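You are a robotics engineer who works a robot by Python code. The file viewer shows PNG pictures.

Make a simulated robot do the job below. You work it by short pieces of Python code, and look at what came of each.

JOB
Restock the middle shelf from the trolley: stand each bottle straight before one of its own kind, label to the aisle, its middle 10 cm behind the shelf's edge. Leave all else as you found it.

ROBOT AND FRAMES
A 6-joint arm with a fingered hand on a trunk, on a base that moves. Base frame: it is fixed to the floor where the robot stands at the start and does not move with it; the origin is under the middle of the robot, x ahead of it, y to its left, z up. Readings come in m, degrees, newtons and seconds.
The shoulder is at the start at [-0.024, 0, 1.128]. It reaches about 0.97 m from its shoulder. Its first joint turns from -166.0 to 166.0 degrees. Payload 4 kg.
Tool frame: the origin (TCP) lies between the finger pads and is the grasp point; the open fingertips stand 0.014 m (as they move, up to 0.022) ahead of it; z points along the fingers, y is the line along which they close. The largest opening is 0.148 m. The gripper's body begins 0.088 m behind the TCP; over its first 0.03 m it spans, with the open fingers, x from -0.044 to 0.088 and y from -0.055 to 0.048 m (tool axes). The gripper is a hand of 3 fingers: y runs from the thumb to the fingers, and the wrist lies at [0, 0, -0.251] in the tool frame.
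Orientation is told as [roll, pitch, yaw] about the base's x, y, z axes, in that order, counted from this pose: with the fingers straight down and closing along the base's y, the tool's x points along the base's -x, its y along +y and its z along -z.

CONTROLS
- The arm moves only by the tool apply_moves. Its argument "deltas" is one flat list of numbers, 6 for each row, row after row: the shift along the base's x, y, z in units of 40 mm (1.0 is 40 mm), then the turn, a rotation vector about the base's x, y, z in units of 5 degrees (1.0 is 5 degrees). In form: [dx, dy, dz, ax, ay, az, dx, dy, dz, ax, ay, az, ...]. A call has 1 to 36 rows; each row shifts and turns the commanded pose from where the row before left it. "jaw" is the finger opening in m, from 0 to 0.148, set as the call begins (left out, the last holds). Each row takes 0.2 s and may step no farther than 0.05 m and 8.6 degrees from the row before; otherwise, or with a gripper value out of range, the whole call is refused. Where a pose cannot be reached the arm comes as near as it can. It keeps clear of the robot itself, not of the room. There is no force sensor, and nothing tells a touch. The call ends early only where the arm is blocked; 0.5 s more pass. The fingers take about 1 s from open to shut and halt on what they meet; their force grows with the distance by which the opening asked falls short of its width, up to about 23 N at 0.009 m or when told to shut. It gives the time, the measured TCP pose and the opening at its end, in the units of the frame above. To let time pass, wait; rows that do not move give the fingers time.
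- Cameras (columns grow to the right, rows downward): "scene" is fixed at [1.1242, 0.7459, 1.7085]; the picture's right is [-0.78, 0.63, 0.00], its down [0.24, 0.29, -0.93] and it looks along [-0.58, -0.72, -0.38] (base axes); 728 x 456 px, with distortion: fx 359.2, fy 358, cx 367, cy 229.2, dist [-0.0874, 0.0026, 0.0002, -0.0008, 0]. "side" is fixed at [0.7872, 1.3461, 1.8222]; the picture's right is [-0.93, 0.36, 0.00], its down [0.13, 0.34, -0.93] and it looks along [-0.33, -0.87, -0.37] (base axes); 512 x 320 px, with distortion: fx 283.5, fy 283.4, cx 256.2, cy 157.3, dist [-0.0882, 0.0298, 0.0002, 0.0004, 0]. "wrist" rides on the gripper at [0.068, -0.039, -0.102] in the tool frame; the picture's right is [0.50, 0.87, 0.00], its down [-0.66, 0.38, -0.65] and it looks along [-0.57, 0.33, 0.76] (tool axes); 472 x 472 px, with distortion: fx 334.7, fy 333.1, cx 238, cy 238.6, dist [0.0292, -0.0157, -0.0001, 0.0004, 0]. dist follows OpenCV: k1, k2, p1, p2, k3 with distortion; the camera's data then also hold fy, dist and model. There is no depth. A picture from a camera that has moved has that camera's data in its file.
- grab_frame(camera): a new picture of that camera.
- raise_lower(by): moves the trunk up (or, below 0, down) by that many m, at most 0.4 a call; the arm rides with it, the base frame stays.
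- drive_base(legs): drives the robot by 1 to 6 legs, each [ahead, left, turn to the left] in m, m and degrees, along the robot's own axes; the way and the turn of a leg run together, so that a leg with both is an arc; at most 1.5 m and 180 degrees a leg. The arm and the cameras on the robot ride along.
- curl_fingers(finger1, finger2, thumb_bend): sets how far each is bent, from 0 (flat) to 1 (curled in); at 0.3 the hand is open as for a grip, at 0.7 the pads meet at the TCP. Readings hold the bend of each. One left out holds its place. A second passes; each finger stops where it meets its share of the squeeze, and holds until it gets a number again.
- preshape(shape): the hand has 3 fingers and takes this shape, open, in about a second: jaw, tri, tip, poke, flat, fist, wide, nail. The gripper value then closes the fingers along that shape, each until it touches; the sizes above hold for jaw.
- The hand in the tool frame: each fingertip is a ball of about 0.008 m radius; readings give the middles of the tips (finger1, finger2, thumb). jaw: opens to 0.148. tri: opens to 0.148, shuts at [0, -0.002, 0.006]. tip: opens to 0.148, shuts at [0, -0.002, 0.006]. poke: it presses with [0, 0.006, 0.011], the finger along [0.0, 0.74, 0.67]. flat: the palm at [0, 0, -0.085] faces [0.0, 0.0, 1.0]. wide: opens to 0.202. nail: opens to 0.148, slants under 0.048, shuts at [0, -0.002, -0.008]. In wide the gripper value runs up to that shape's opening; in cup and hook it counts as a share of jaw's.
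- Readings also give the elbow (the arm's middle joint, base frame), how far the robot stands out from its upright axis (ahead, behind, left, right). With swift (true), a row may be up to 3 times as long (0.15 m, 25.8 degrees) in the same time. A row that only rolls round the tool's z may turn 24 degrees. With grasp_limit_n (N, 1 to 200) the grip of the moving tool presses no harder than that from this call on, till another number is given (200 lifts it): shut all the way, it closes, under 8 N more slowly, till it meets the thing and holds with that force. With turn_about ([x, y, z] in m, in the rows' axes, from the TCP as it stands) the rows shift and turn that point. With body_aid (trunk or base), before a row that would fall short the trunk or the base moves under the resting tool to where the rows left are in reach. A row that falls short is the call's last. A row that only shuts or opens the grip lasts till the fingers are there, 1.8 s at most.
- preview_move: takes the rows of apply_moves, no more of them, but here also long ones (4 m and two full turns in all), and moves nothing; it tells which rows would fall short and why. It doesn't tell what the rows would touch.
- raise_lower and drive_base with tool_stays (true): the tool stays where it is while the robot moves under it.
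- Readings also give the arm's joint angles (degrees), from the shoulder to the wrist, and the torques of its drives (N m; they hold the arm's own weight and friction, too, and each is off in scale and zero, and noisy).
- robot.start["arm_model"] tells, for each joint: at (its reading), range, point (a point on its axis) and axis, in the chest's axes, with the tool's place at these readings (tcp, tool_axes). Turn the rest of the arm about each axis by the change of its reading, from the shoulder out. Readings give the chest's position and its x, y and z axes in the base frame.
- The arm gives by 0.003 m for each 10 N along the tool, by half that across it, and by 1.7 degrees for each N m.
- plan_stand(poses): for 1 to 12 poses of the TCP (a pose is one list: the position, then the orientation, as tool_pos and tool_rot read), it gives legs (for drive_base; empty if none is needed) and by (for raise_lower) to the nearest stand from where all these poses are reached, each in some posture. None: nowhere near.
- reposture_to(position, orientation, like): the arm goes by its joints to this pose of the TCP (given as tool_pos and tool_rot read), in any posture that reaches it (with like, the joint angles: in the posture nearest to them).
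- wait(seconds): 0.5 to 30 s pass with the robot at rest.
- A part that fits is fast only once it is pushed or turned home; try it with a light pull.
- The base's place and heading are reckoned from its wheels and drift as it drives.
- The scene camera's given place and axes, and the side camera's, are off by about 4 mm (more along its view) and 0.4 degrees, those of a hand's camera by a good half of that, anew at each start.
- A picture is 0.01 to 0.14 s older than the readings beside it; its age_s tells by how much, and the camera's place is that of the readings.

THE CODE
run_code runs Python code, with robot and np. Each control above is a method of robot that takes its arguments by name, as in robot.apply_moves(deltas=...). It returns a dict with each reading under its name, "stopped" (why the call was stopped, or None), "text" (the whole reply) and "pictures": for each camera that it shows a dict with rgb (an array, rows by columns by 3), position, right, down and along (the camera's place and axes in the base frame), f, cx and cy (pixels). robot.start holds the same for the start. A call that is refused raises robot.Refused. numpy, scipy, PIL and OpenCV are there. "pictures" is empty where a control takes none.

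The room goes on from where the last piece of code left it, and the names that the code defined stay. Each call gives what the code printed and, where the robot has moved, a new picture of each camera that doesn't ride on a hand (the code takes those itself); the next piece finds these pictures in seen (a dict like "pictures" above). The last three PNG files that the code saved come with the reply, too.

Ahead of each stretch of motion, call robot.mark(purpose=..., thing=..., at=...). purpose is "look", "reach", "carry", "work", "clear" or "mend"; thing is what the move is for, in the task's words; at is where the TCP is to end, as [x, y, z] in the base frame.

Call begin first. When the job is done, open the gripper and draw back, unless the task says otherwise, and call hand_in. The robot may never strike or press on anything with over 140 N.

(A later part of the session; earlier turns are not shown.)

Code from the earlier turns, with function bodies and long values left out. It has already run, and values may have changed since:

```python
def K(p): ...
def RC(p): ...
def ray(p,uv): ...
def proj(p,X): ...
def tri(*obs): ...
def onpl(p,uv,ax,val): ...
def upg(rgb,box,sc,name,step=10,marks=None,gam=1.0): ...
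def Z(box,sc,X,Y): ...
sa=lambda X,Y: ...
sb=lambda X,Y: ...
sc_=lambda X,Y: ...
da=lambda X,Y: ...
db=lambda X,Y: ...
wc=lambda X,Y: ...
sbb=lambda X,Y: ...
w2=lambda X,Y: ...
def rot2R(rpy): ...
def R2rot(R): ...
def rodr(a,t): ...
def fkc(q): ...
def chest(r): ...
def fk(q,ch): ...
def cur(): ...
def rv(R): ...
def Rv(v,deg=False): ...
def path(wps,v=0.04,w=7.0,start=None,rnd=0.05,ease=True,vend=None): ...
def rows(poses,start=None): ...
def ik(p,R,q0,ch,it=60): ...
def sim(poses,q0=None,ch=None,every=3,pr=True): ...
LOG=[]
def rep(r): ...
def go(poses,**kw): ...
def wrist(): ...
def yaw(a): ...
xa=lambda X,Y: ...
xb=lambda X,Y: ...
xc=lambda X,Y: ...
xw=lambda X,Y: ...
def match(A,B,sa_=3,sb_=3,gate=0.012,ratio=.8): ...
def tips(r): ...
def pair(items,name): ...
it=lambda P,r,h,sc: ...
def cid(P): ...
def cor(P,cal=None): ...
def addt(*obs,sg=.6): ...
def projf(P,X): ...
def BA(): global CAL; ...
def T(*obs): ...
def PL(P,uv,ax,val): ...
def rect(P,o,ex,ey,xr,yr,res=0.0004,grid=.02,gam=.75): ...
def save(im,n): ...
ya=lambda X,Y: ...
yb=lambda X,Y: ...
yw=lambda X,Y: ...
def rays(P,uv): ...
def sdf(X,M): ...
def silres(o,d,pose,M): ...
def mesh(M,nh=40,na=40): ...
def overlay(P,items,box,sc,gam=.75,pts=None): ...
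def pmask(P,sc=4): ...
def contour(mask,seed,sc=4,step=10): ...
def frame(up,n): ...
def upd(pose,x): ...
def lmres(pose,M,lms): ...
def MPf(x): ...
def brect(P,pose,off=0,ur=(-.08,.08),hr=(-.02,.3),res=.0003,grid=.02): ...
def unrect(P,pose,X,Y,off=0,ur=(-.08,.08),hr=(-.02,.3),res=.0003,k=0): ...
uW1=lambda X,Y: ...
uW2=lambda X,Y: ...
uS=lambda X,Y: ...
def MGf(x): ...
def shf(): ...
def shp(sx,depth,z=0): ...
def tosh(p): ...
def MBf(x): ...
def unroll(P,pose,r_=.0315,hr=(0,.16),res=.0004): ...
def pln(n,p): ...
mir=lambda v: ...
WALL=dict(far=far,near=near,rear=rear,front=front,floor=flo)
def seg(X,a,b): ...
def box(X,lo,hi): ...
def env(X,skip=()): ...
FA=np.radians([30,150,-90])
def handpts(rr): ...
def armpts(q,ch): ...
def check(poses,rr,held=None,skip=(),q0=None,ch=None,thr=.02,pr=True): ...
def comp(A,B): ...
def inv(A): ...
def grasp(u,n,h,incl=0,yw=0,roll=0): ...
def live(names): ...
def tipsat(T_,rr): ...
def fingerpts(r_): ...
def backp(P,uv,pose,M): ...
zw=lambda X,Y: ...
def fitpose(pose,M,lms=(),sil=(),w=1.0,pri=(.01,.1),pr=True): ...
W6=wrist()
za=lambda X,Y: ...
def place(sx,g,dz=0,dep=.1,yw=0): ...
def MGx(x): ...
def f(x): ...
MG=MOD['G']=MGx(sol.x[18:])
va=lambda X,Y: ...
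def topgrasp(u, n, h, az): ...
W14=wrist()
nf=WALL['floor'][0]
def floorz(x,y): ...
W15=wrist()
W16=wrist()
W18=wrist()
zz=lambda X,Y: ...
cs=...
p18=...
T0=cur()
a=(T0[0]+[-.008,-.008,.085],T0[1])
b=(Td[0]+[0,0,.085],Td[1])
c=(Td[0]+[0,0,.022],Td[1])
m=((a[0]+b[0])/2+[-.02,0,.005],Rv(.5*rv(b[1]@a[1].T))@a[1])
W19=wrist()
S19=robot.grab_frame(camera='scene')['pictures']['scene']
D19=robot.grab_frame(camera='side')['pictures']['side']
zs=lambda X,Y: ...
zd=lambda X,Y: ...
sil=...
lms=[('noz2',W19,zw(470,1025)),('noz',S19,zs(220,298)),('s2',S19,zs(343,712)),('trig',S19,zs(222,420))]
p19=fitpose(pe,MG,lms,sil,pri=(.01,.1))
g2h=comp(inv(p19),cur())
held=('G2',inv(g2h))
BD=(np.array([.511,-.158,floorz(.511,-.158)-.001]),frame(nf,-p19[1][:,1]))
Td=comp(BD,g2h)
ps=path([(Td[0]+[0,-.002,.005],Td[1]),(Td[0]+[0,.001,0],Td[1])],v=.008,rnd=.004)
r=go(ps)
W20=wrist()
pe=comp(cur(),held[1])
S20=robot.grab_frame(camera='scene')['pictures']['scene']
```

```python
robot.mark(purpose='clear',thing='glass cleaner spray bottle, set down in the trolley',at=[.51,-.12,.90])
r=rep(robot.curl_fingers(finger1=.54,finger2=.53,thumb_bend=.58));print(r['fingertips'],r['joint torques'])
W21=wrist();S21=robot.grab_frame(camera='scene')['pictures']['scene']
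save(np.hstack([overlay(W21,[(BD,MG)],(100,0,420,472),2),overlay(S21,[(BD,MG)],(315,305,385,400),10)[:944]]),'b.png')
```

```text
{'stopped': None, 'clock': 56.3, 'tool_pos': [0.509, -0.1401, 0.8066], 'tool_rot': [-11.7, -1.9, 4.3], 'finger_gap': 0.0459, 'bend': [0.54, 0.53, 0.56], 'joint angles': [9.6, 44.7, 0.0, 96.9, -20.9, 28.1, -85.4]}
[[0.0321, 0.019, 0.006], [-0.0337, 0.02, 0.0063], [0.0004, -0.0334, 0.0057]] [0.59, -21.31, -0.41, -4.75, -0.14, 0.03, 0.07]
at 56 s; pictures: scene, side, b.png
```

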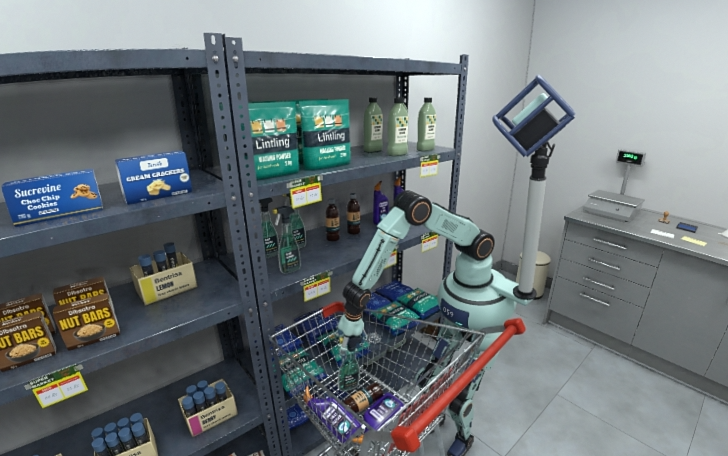

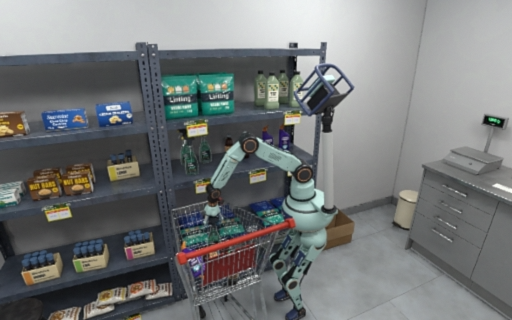

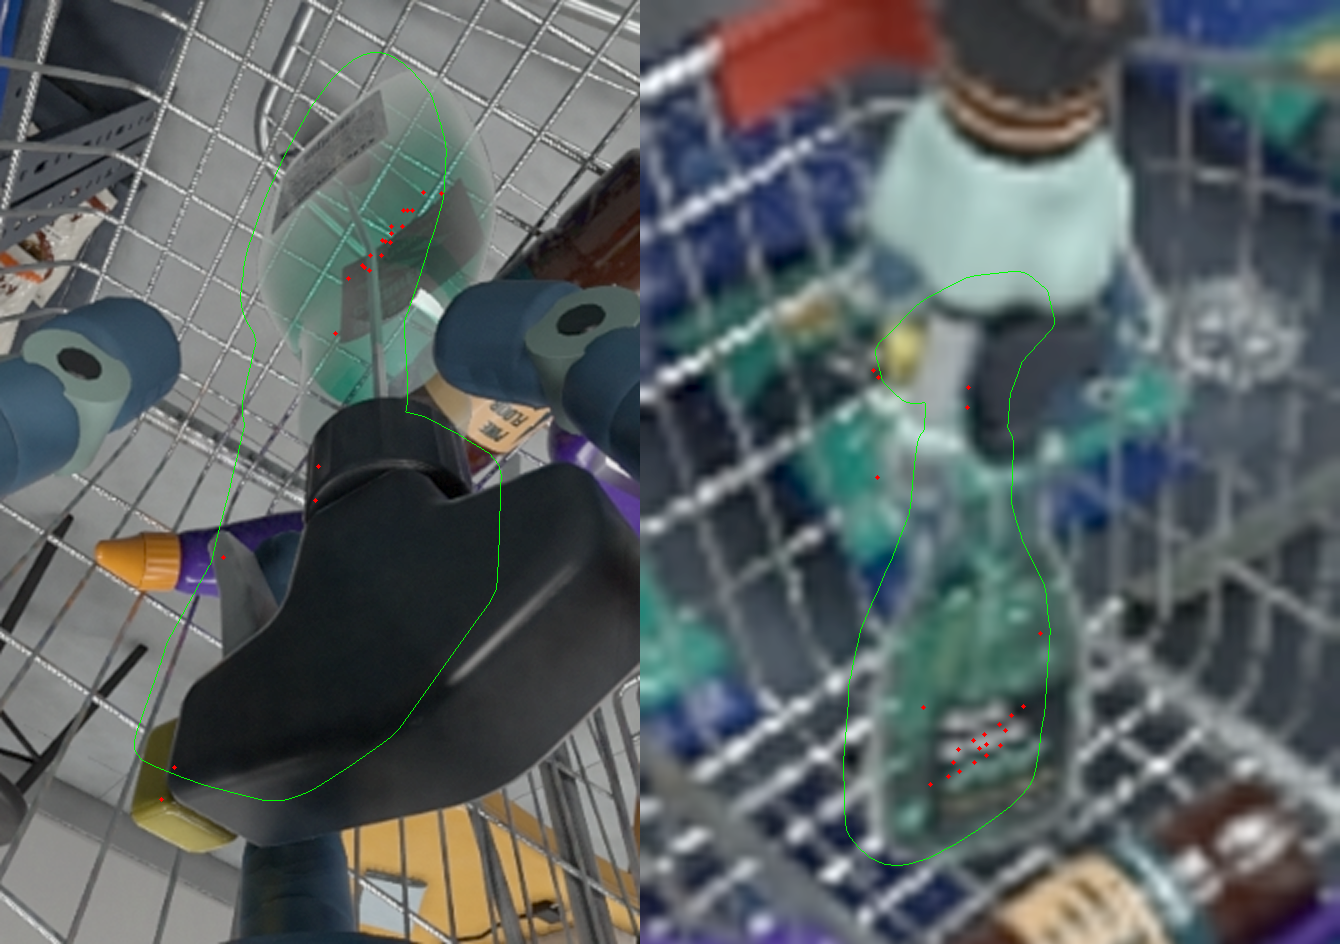

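```python
z2=lambda X,Y:Z((100,0),2,X,Y);zs2=lambda X,Y:Z((315,305),10,X-640,Y)
sil=[(W21,[z2(*p) for p in((415,72),(375,82),(325,120),(280,170),(258,235),(268,300),(297,355),(306,420),(460,110),(488,165),(494,225),(475,275),(322,412),(385,398),(450,410))],1),
(S21,[zs2(*p) for p in((915,540),(888,610),(876,700),(874,800),(895,852),(960,855),(1040,830),(1080,790),(1088,690),(1078,600),(1040,520))],1)]
lms=[('noz2',W21,z2(175,825)),('noz',S21,zs2(900,350)),('s2',S21,zs2(985,763)),('trig',W21,z2(222,545)),('tl',W21,z2(343,340))]
p0=(BD[0]+[0,.01,0],Rv([0,0,-25],True)@BD[1])
p21=fitpose(p0,MG,lms[:4],sil,pri=(.03,.5));print(p21);gg=comp(inv(p21),cur());print(np.array(r['fingertips'])@gg[1].T+gg[0])
print('lean to floor normal',np.degrees(np.cross(p21[1][:,2],nf)),'height',(p21[0]-WALL['floor'][1])@nf)
save(np.hstack([overlay(W21,[(p21,MG)],(100,0,472,472),2),overlay(S21,[(p21,MG)],(315,305,385,400),10)[:944]]),'b.png')
```

```text
shift [-0.0068 -0.0014  0.0019] turn [-2.5 -1.6  0.3] rms 3.94
(array([ 0.5042, -0.1494,  0.5881]), array([[-0.933 , -0.3597,  0.0068],
       [ 0.3567, -0.9224,  0.1479],
       [-0.047 ,  0.1404,  0.989 ]]))
[[ 0.0252  0.0169  0.2088]
 [-0.0339 -0.0118  0.2118]
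 [-0.0255  0.0509  0.2137]]
lean to floor normal [ 2.2282 -1.0611  0.1435] height 0.0019405920627104454
at 56 s; pictures: b.png
```

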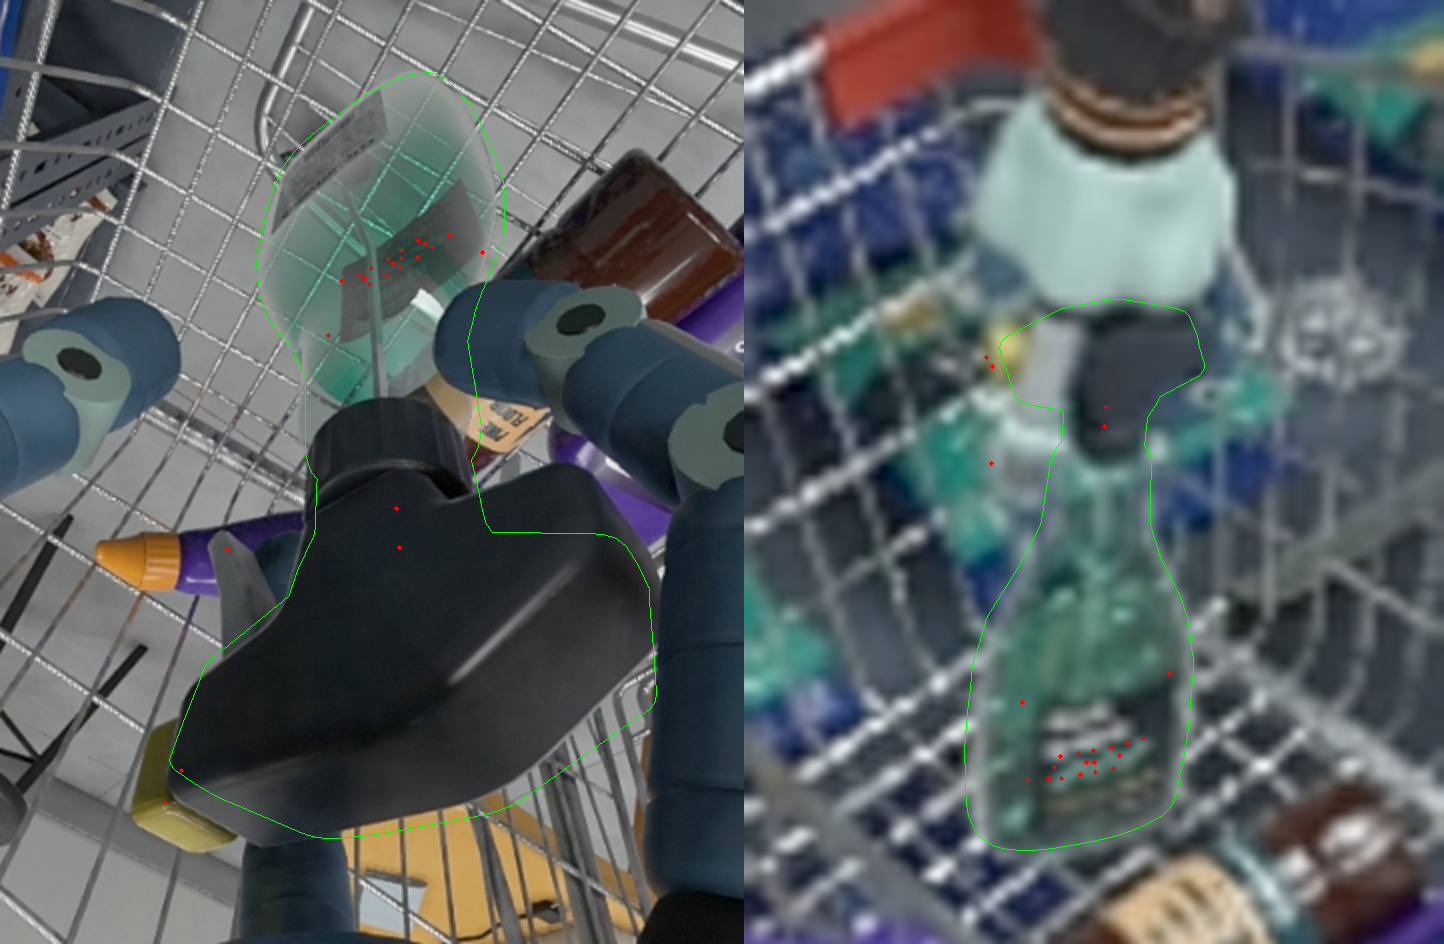

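```python
r=rep(robot.curl_fingers(finger1=.49,finger2=.48,thumb_bend=.52));print(r['fingertips'],r['joint torques'])
W22=wrist();S22=robot.grab_frame(camera='scene')['pictures']['scene']
save(np.hstack([overlay(W22,[(p21,MG)],(100,0,472,472),2),overlay(S22,[(p21,MG)],(315,305,385,400),10)[:944]]),'b.png')
```

```text
{'stopped': None, 'clock': 57.1, 'tool_pos': [0.509, -0.1401, 0.8066], 'tool_rot': [-11.7, -1.9, 4.3], 'finger_gap': 0.0608, 'bend': [0.49, 0.48, 0.52], 'joint angles': [9.6, 44.7, 0.0, 96.9, -20.9, 28.1, -85.4]}
[[0.0396, 0.0231, 0.0056], [-0.0421, 0.0245, 0.0061], [0.0002, -0.041, 0.0063]] [0.61, -21.08, -0.42, -4.69, -0.16, 0.02, 0.05]
at 57 s; pictures: scene, side, b.png
```

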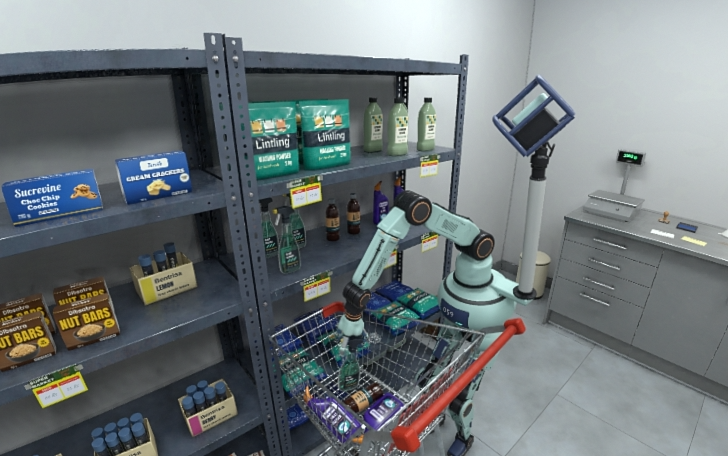

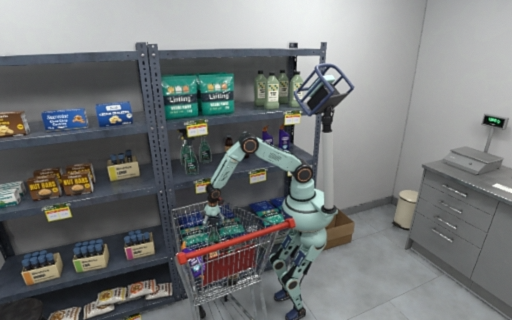

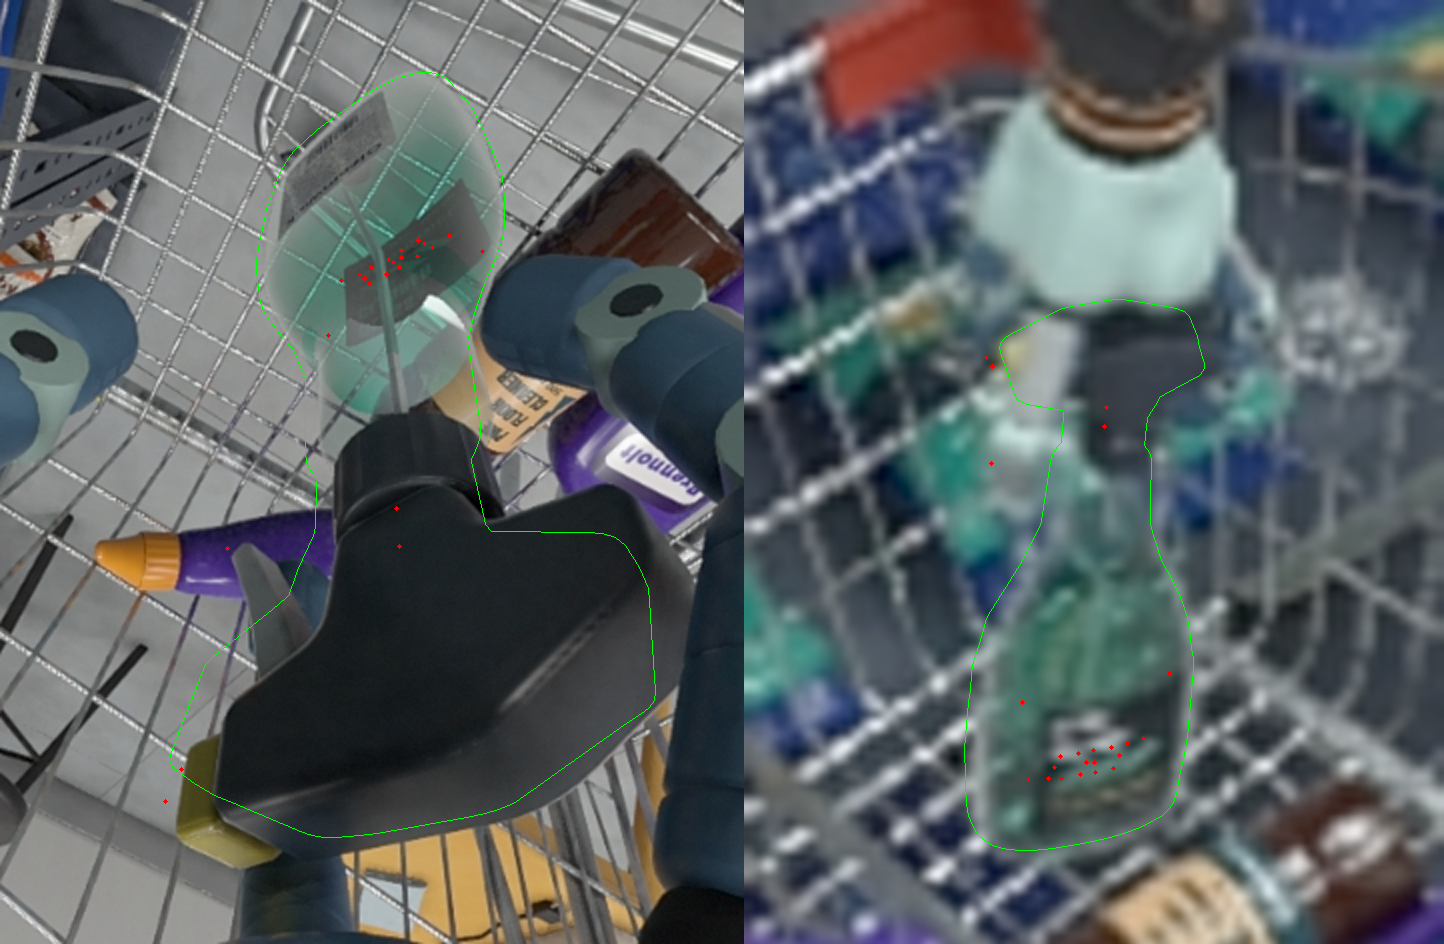

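```python
sil=[(W22,[z2(*p) for p in((418,72),(378,84),(330,120),(287,170),(264,235),(274,300),(312,360),(322,430),(463,112),(492,165),(500,225),(485,280),(348,432),(405,413),(475,430))],1),
(S22,[zs2(*p) for p in((925,540),(892,610),(880,700),(876,800),(895,852),(960,855),(1040,830),(1083,790),(1092,690),(1085,600),(1050,520))],1)]
zs3=lambda X,Y:Z((315,305),10,X-744,Y)
sil[1]=(S22,[zs3(*p) for p in((1025,560),(995,620),(980,700),(978,800),(1000,852),(1070,855),(1145,830),(1188,790),(1196,690),(1190,600),(1160,530))],1)
p22=fitpose(p21,MG,[('noz2',W22,z2(218,845)),('noz',S22,zs3(1015,355)),('s2',S22,zs3(1095,765)),('trig',W22,z2(245,555))],sil,pri=(.03,.5));print(p22)
print('lean',np.degrees(np.arcsin(p22[1][:2,2])))
hb=comp(inv(cur()),p22)
for nm,X in dict(neck=[0,0,.212],front=[-.037,-.013,.26],frontmid=[-.02,-.013,.26],back=[.035,-.013,.252],back2=[.035,.013,.252],top=[0,0,.273]).items(): print(nm,(hb[0]+hb[1]@np.array(X)).round(4))
def jointbp(P,r_,uv,fi,side):
    Rt=rot2R(r_['tool_rot']);pt=np.array(r_['tool_pos']);O,d=ray(cor(P),uv);O=Rt.T@(O-pt);d=Rt.T@d
    e=np.array([np.cos(FA[fi]),np.sin(FA[fi]),0]);t_=np.cross([0,0,1],e);t_*=np.sign(t_@O)
    X=O+d*(.009-O@t_)/(d@t_);return (round(X@e,4),round(X[2],4))
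def rr(P): return min(LOG,key=lambda r_:np.linalg.norm(np.array(r_['tool_pos'])+rot2R(r_['tool_rot'])@np.array([.068,-.039,-.102])-P['position']))
print('r.0277',jointbp(W14,rr(W14),zw(388,467),2,0),jointbp(W14,rr(W14),zw(120,540),2,0))
print('r.0243',jointbp(W14,rr(W14),zw(881,433),0,0),jointbp(W14,rr(W14),zw(1106,549),0,0))
print('r.006',jointbp(W15,rr(W15),zw(530,529),2,0),jointbp(W15,rr(W15),zw(308,586),2,0))
print('r.0625',jointbp(W16,rr(W16),zw(128,364),2,0))
print('r.0528',jointbp(W6,rr(W6),zw(247,391),2,0),jointbp(W6,rr(W6),zw(40,535),2,0))
print('r.046',jointbp(W22,rr(W22),z2(636,298),0,0))
save(np.hstack([overlay(W22,[(p22,MG)],(100,0,472,472),2),overlay(S22,[(p22,MG)],(315,305,385,400),10)[:944]]),'b.png')
upg(W22['rgb'],(0,0,472,472),2.5,'a.png',step=0,gam=.55)
```

```text
shift [-0.0006  0.0013 -0.0001] turn [-0.1 -0.7  1.2] rms 3.77
(array([ 0.5036, -0.1481,  0.588 ]), array([[-0.9395, -0.3424, -0.0086],
       [ 0.3374, -0.9294,  0.1498],
       [-0.0593,  0.1378,  0.9887]]))
lean [-0.495   8.6141]
neck [0.0057 0.0255 0.0037]
front [-0.035   0.0198 -0.0427]
frontmid [-0.0195  0.0267 -0.0436]
back [ 0.031   0.0493 -0.0386]
back2 [ 0.0416  0.0256 -0.0377]
top [ 0.0036  0.0222 -0.0572]
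r.0277 (np.float64(0.0356), np.float64(-0.0104)) (np.float64(0.055), np.float64(-0.0384))
r.0243 (np.float64(0.0434), np.float64(-0.0088)) (np.float64(0.0552), np.float64(-0.0396))
r.006 (np.float64(0.0183), np.float64(-0.0126)) (np.float64(0.0404), np.float64(-0.0372))
r.0625 (np.float64(0.0643), np.float64(-0.013))
r.0528 (np.float64(0.0518), np.float64(-0.013)) (np.float64(0.0584), np.float64(-0.0441))
r.046 (np.float64(0.059), np.float64(-0.0121))
at 57 s; pictures: b.png, a.png
```

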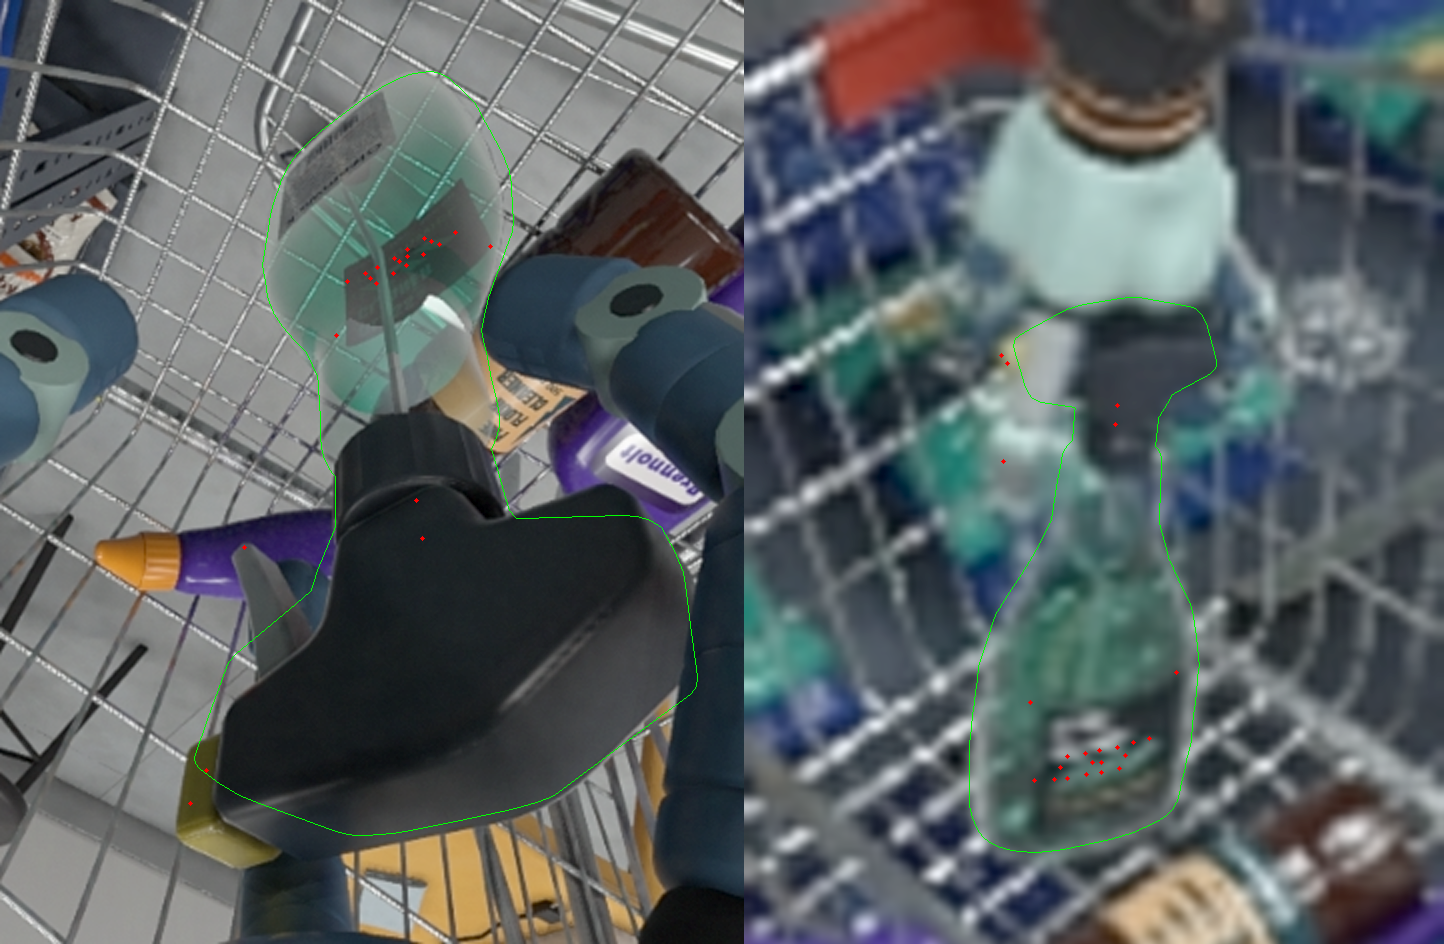

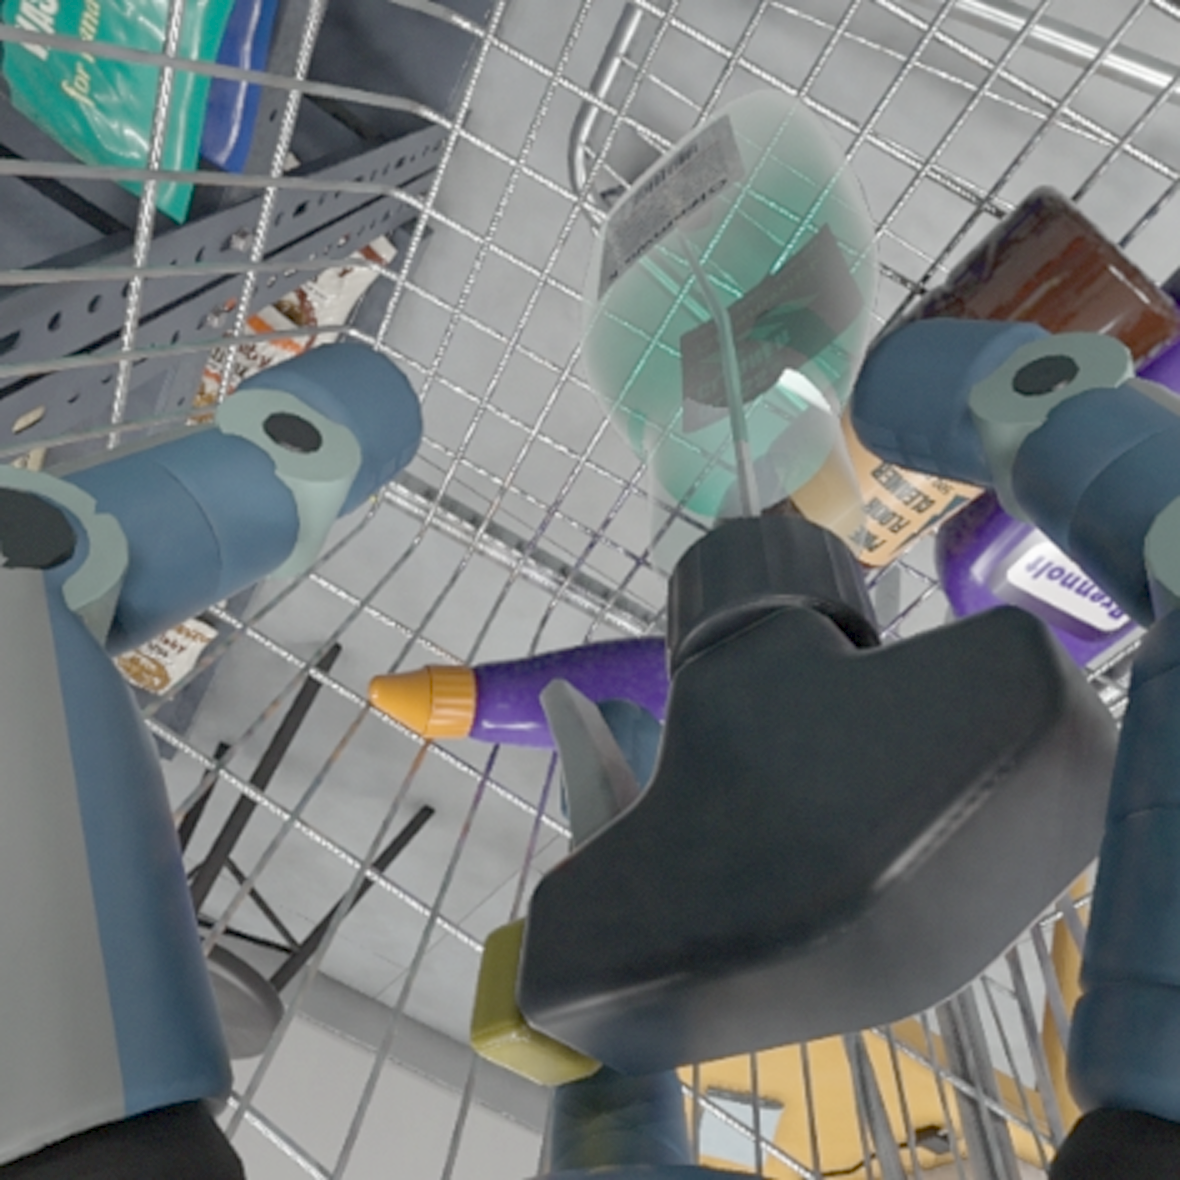

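```python
robot.mark(purpose='mend',thing='glass cleaner spray bottle leaning on the fingers',at=[.5,-.118,.807])
T0=cur();d=np.array([-.013,.013,0])
r=go([(T0[0]+d*.5,T0[1]),(T0[0]+d,T0[1])],jaw=.058);print(r['fingertips'])
W23=wrist();upg(W23['rgb'],(0,0,472,472),2.5,'a.png',step=0,gam=.55,marks=projf(cor(W23),np.array([cur()[0]+cur()[1]@[0,0,z] for z in(-.008,.003,.012)])))
```

```text
{'stopped': None, 'clock': 58.0, 'tool_pos': [0.4975, -0.1262, 0.8066], 'tool_rot': [-11.7, -1.9, 4.3], 'finger_gap': 0.0583, 'bend': [0.53, 0.54, 0.55], 'joint angles': [8.4, 43.3, 0.0, 100.2, -22.8, 26.4, -82.2]}
err [0.0015 0.0009 0.    ] [0. 0. 0.]
[[0.0334, 0.0196, 0.006], [-0.0315, 0.0194, 0.0058], [-0.0005, -0.0362, 0.0062]]
at 58 s; pictures: scene, side, a.png
```

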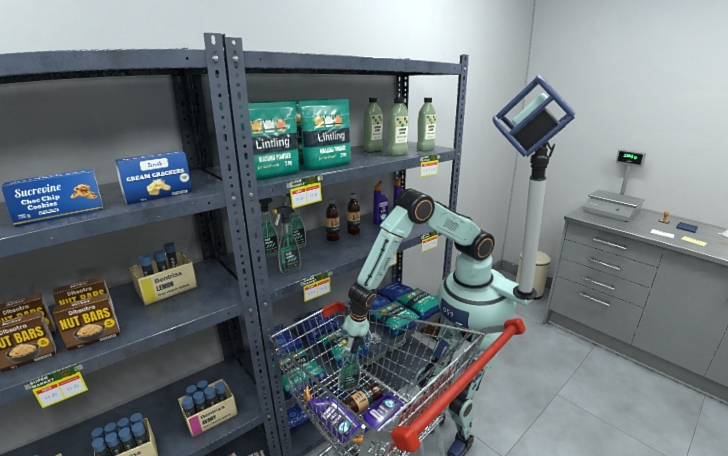

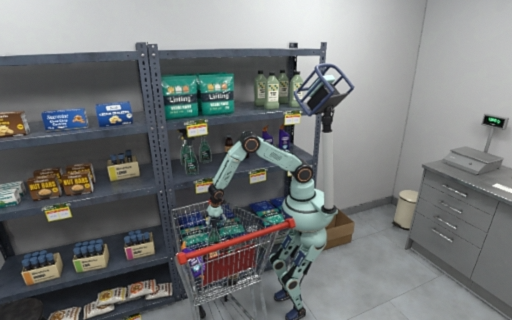

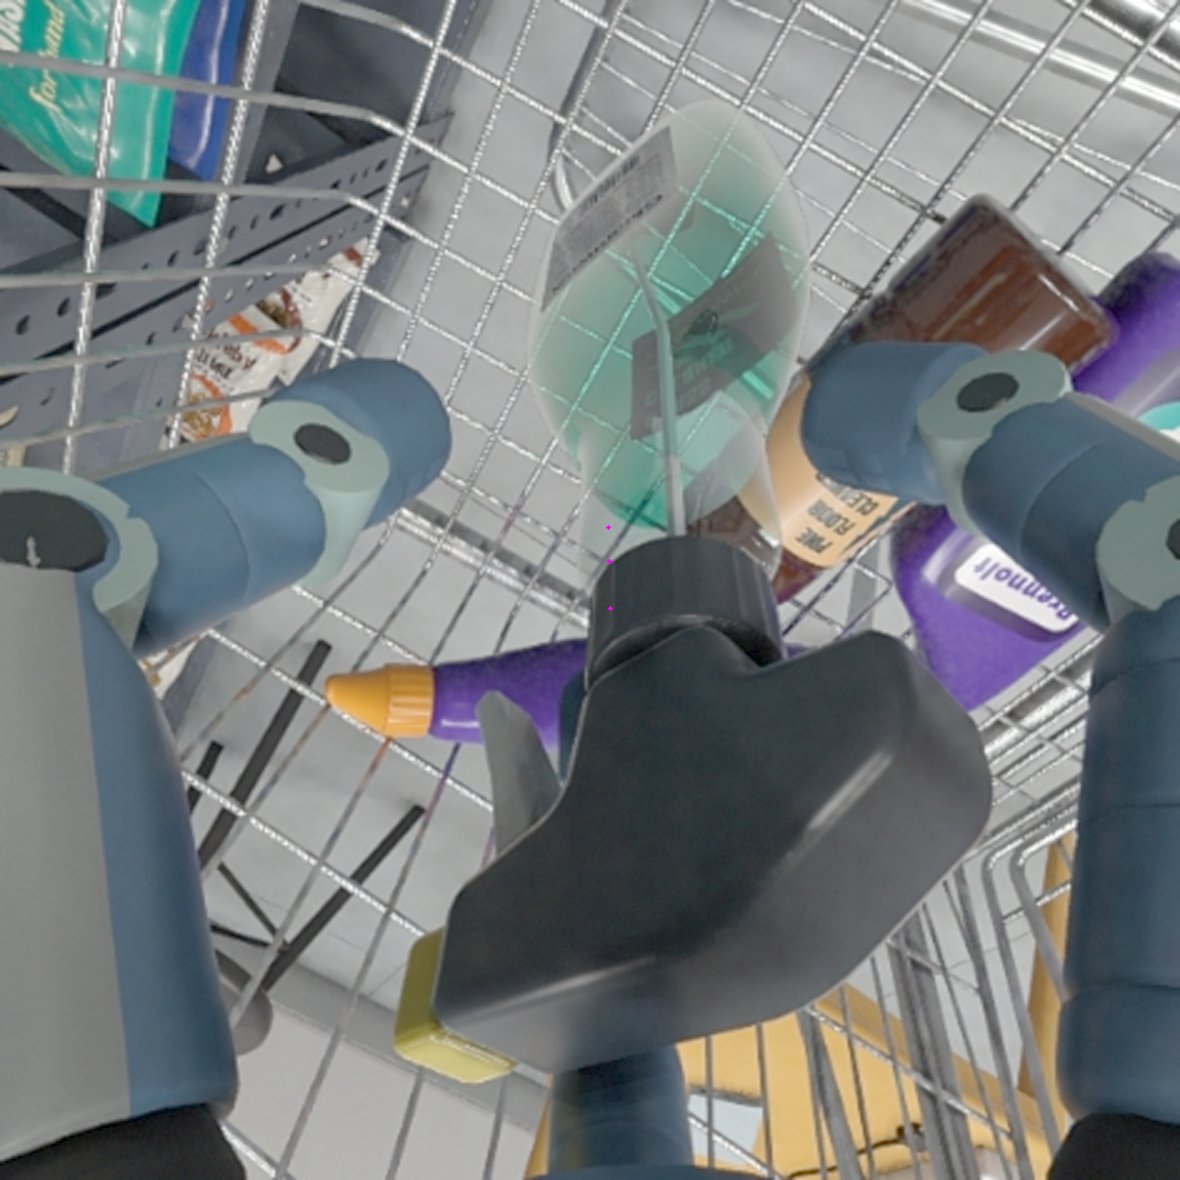

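```python
S23=seen['scene']
MG['L']['cb']=[0,0,.21]
def gfit(P,body,col,noz,trig,p0):
    return fitpose(p0,MG,[('trig',P,zw(*trig))],[(P,[zw(*p) for p in body],1),(P,[zw(*p) for p in col],1)],pri=(.002,.3))
b22=[(770,90),(722,103),(660,148),(610,212),(582,300),(590,370),(640,450),(648,530),(828,138),(865,205),(877,280),(858,350)];c22=[(668,590),(668,640),(858,575),(875,625)]
b23=[(712,100),(665,113),(605,160),(555,228),(528,320),(537,392),(580,470),(583,540),(768,148),(800,215),(810,290),(795,365),(775,520)];c23=[(592,600),(587,660),(772,585),(781,640)]
q22=gfit(W22,b22,c22,None,(555,688),p22);q23=gfit(W23,b23,c23,None,(490,698),p22)
for q in(q22,q23): print(q[0],'lean',np.degrees(np.arcsin(q[1][:2,2])),'yaw',np.degrees(np.arctan2(-q[1][1,0],-q[1][0,0])),'neck',q[0]+q[1][:,2]*.215)
hb=comp(inv(cur()),q23);print('neck in tool',hb[0]+hb[1][:,2]*.215,'trig',hb[0]+hb[1]@MG['L']['trig'])
save(np.hstack([overlay(W22,[(q22,MG)],(140,0,472,472),2),overlay(W23,[(q23,MG)],(120,0,452,472),2)]),'a.png')
save(np.hstack([overlay(S22,[(q22,MG)],(315,305,385,400),10),overlay(S23,[(q23,MG)],(315,305,385,400),10)]),'b.png')
```

```text
shift [ 0.0026 -0.0017 -0.0028] turn [-0.5  0.3  4. ] rms 1.08
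shift [ 0.0015 -0.0018 -0.0024] turn [-2.5  0.5  1.8] rms 1.06
[ 0.5062 -0.1499  0.5852] lean [-0.7952  9.048 ] yaw -15.683125915719001 neck [ 0.5032 -0.1161  0.7975]
[ 0.5051 -0.15    0.5856] lean [-0.3201 11.1064] yaw -17.770607144985448 neck [ 0.5039 -0.1085  0.7966]
neck in tool [-0.0074  0.0188  0.0066] trig [-0.0468  0.0029  0.0125]
at 58 s; pictures: a.png, b.png
```

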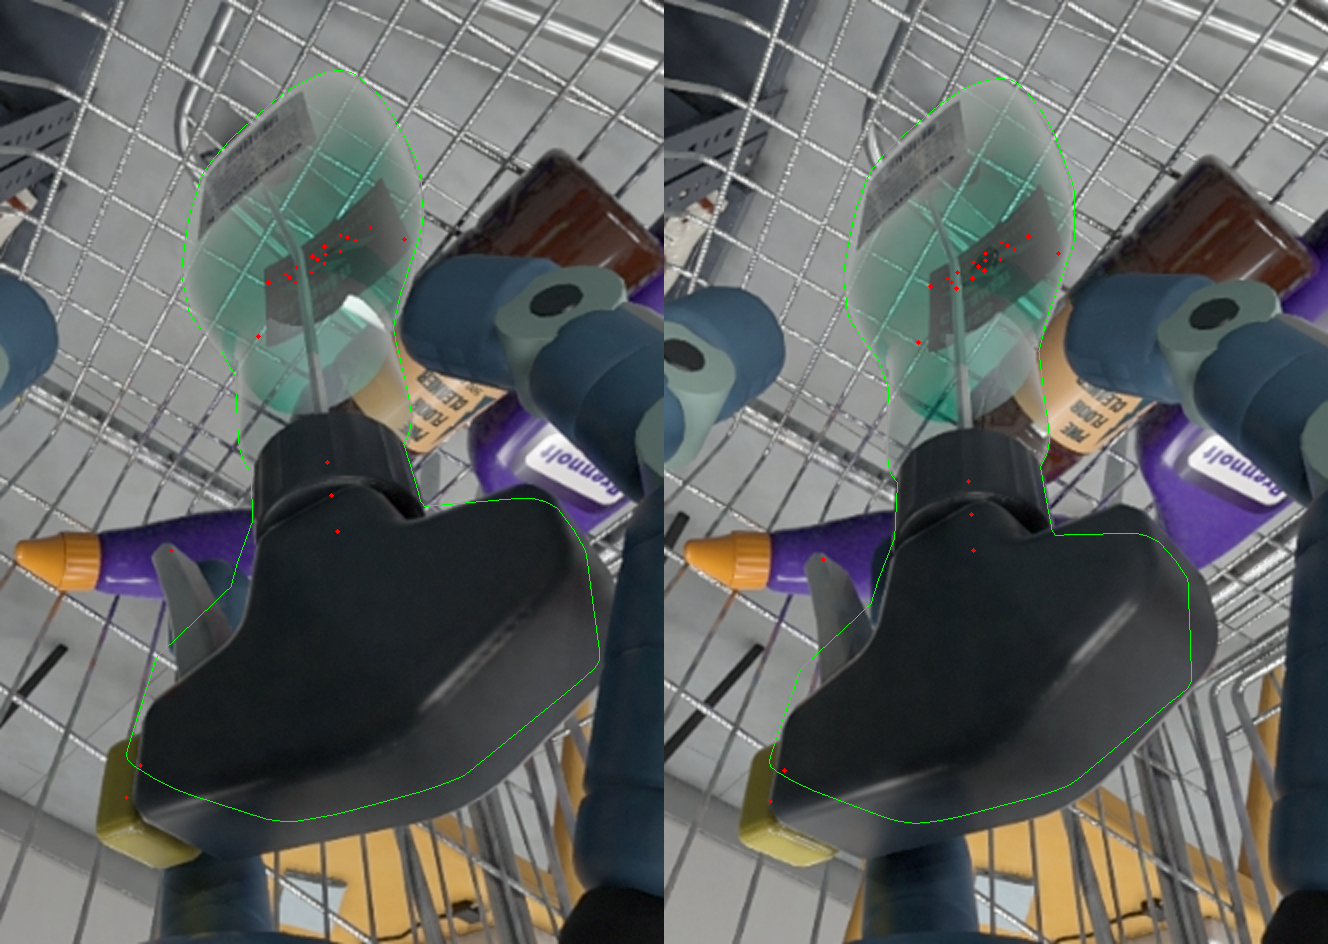

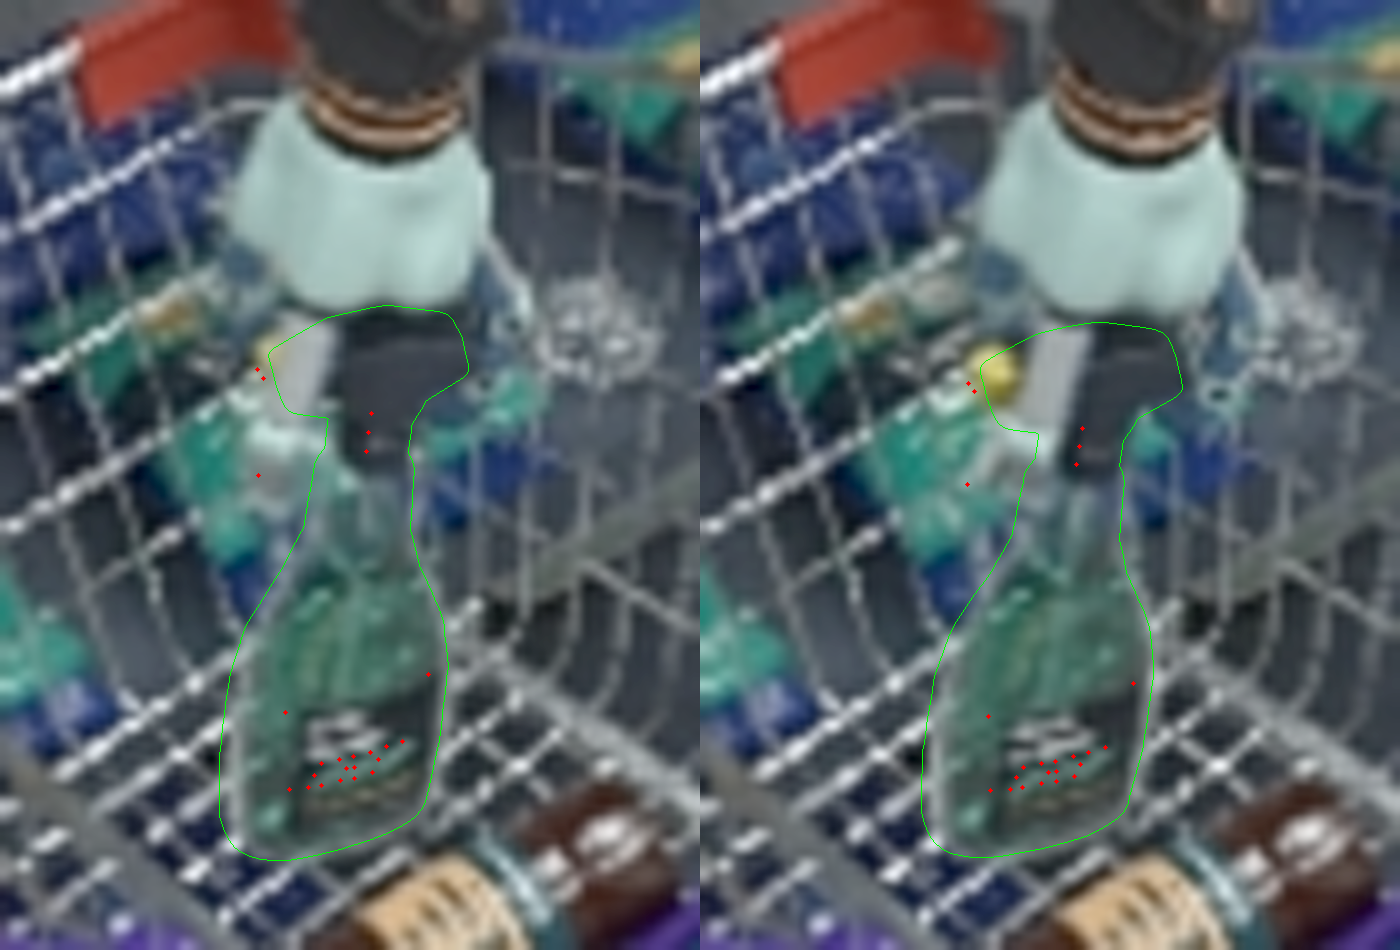

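```python
T0=cur();d=np.array([.003,.006,-.001])
r=go([(T0[0]+d,T0[1])],jaw=.036);print(r['fingertips'])
W24=wrist();upg(W24['rgb'],(0,0,472,472),2.5,'a.png',step=0,gam=.55,marks=projf(cor(W24),np.array([cur()[0]+cur()[1]@[0,0,z] for z in(-.008,.003,.012)])))
```

```text
{'stopped': None, 'clock': 58.7, 'tool_pos': [0.5, -0.1198, 0.8049], 'tool_rot': [-11.7, -1.9, 4.3], 'finger_gap': 0.0418, 'bend': [0.6, 0.57, 0.59], 'joint angles': [7.8, 43.7, 0.0, 99.7, -22.8, 26.8, -81.5]}
err [-0.0005  0.0004 -0.0007] [0. 0. 0.]
[[0.0233, 0.0134, 0.0055], [-0.0279, 0.0159, 0.0059], [-0.0002, -0.0273, 0.0056]]
at 59 s; pictures: scene, side, a.png
```

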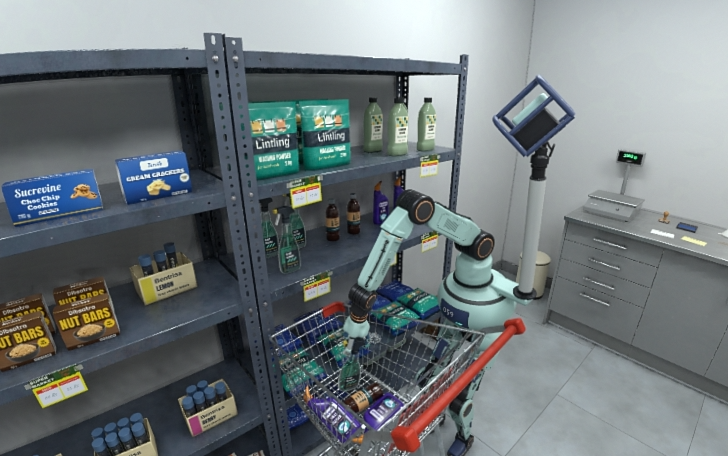

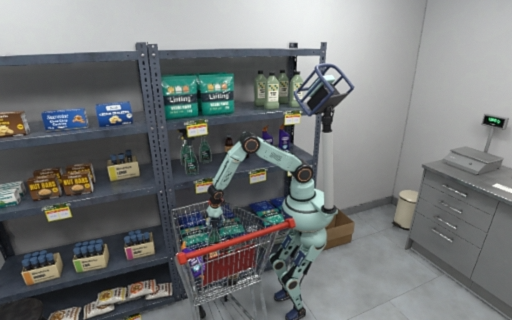

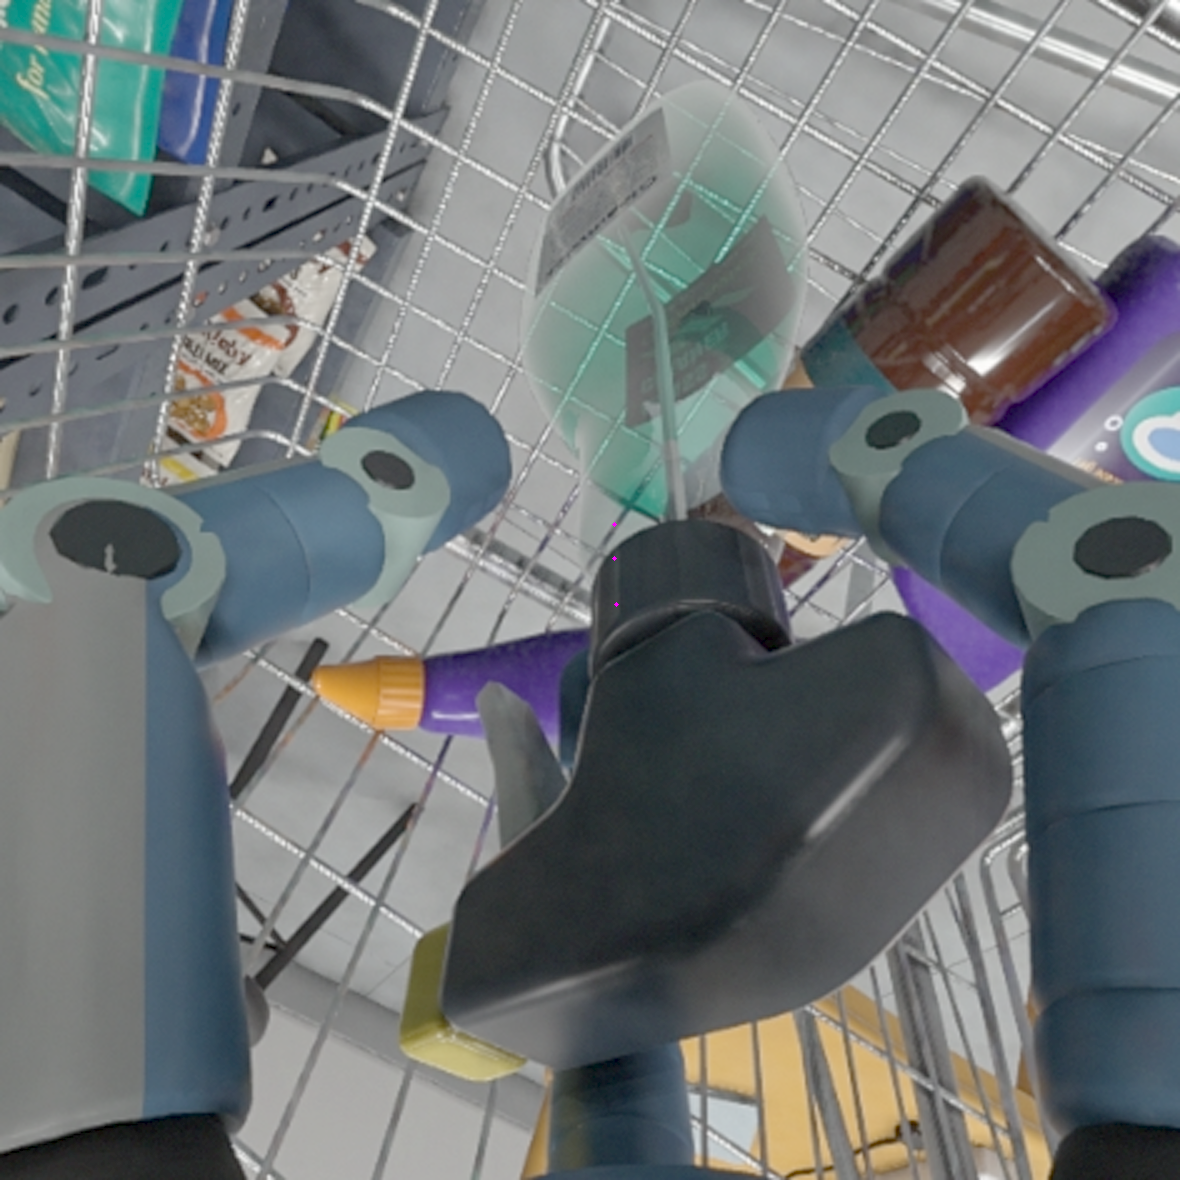

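```python
r=rep(robot.curl_fingers(finger1=.72,finger2=.72));print(r['fingertips'],r['joint torques'])
W25=wrist();upg(W25['rgb'],(0,0,472,472),2.5,'a.png',step=0,gam=.55,marks=projf(cor(W25),np.array([cur()[0]+cur()[1]@[0,0,z] for z in(-.008,.003,.012)])))
```

```text
{'stopped': None, 'clock': 59.9, 'tool_pos': [0.5001, -0.1206, 0.8073], 'tool_rot': [-11.7, -2.0, 4.2], 'finger_gap': 0.0224, 'bend': [0.64, 0.59, 0.61], 'joint angles': [7.8, 43.4, 0.0, 99.8, -22.6, 26.8, -81.8]}
[[0.0164, 0.0062, 0.0075], [-0.0251, 0.0109, 0.0085], [0.0005, -0.0256, 0.0064]] [0.7, -17.62, -0.34, -2.55, -0.14, 0.35, 0.13]
at 60 s; pictures: scene, side, a.png
```

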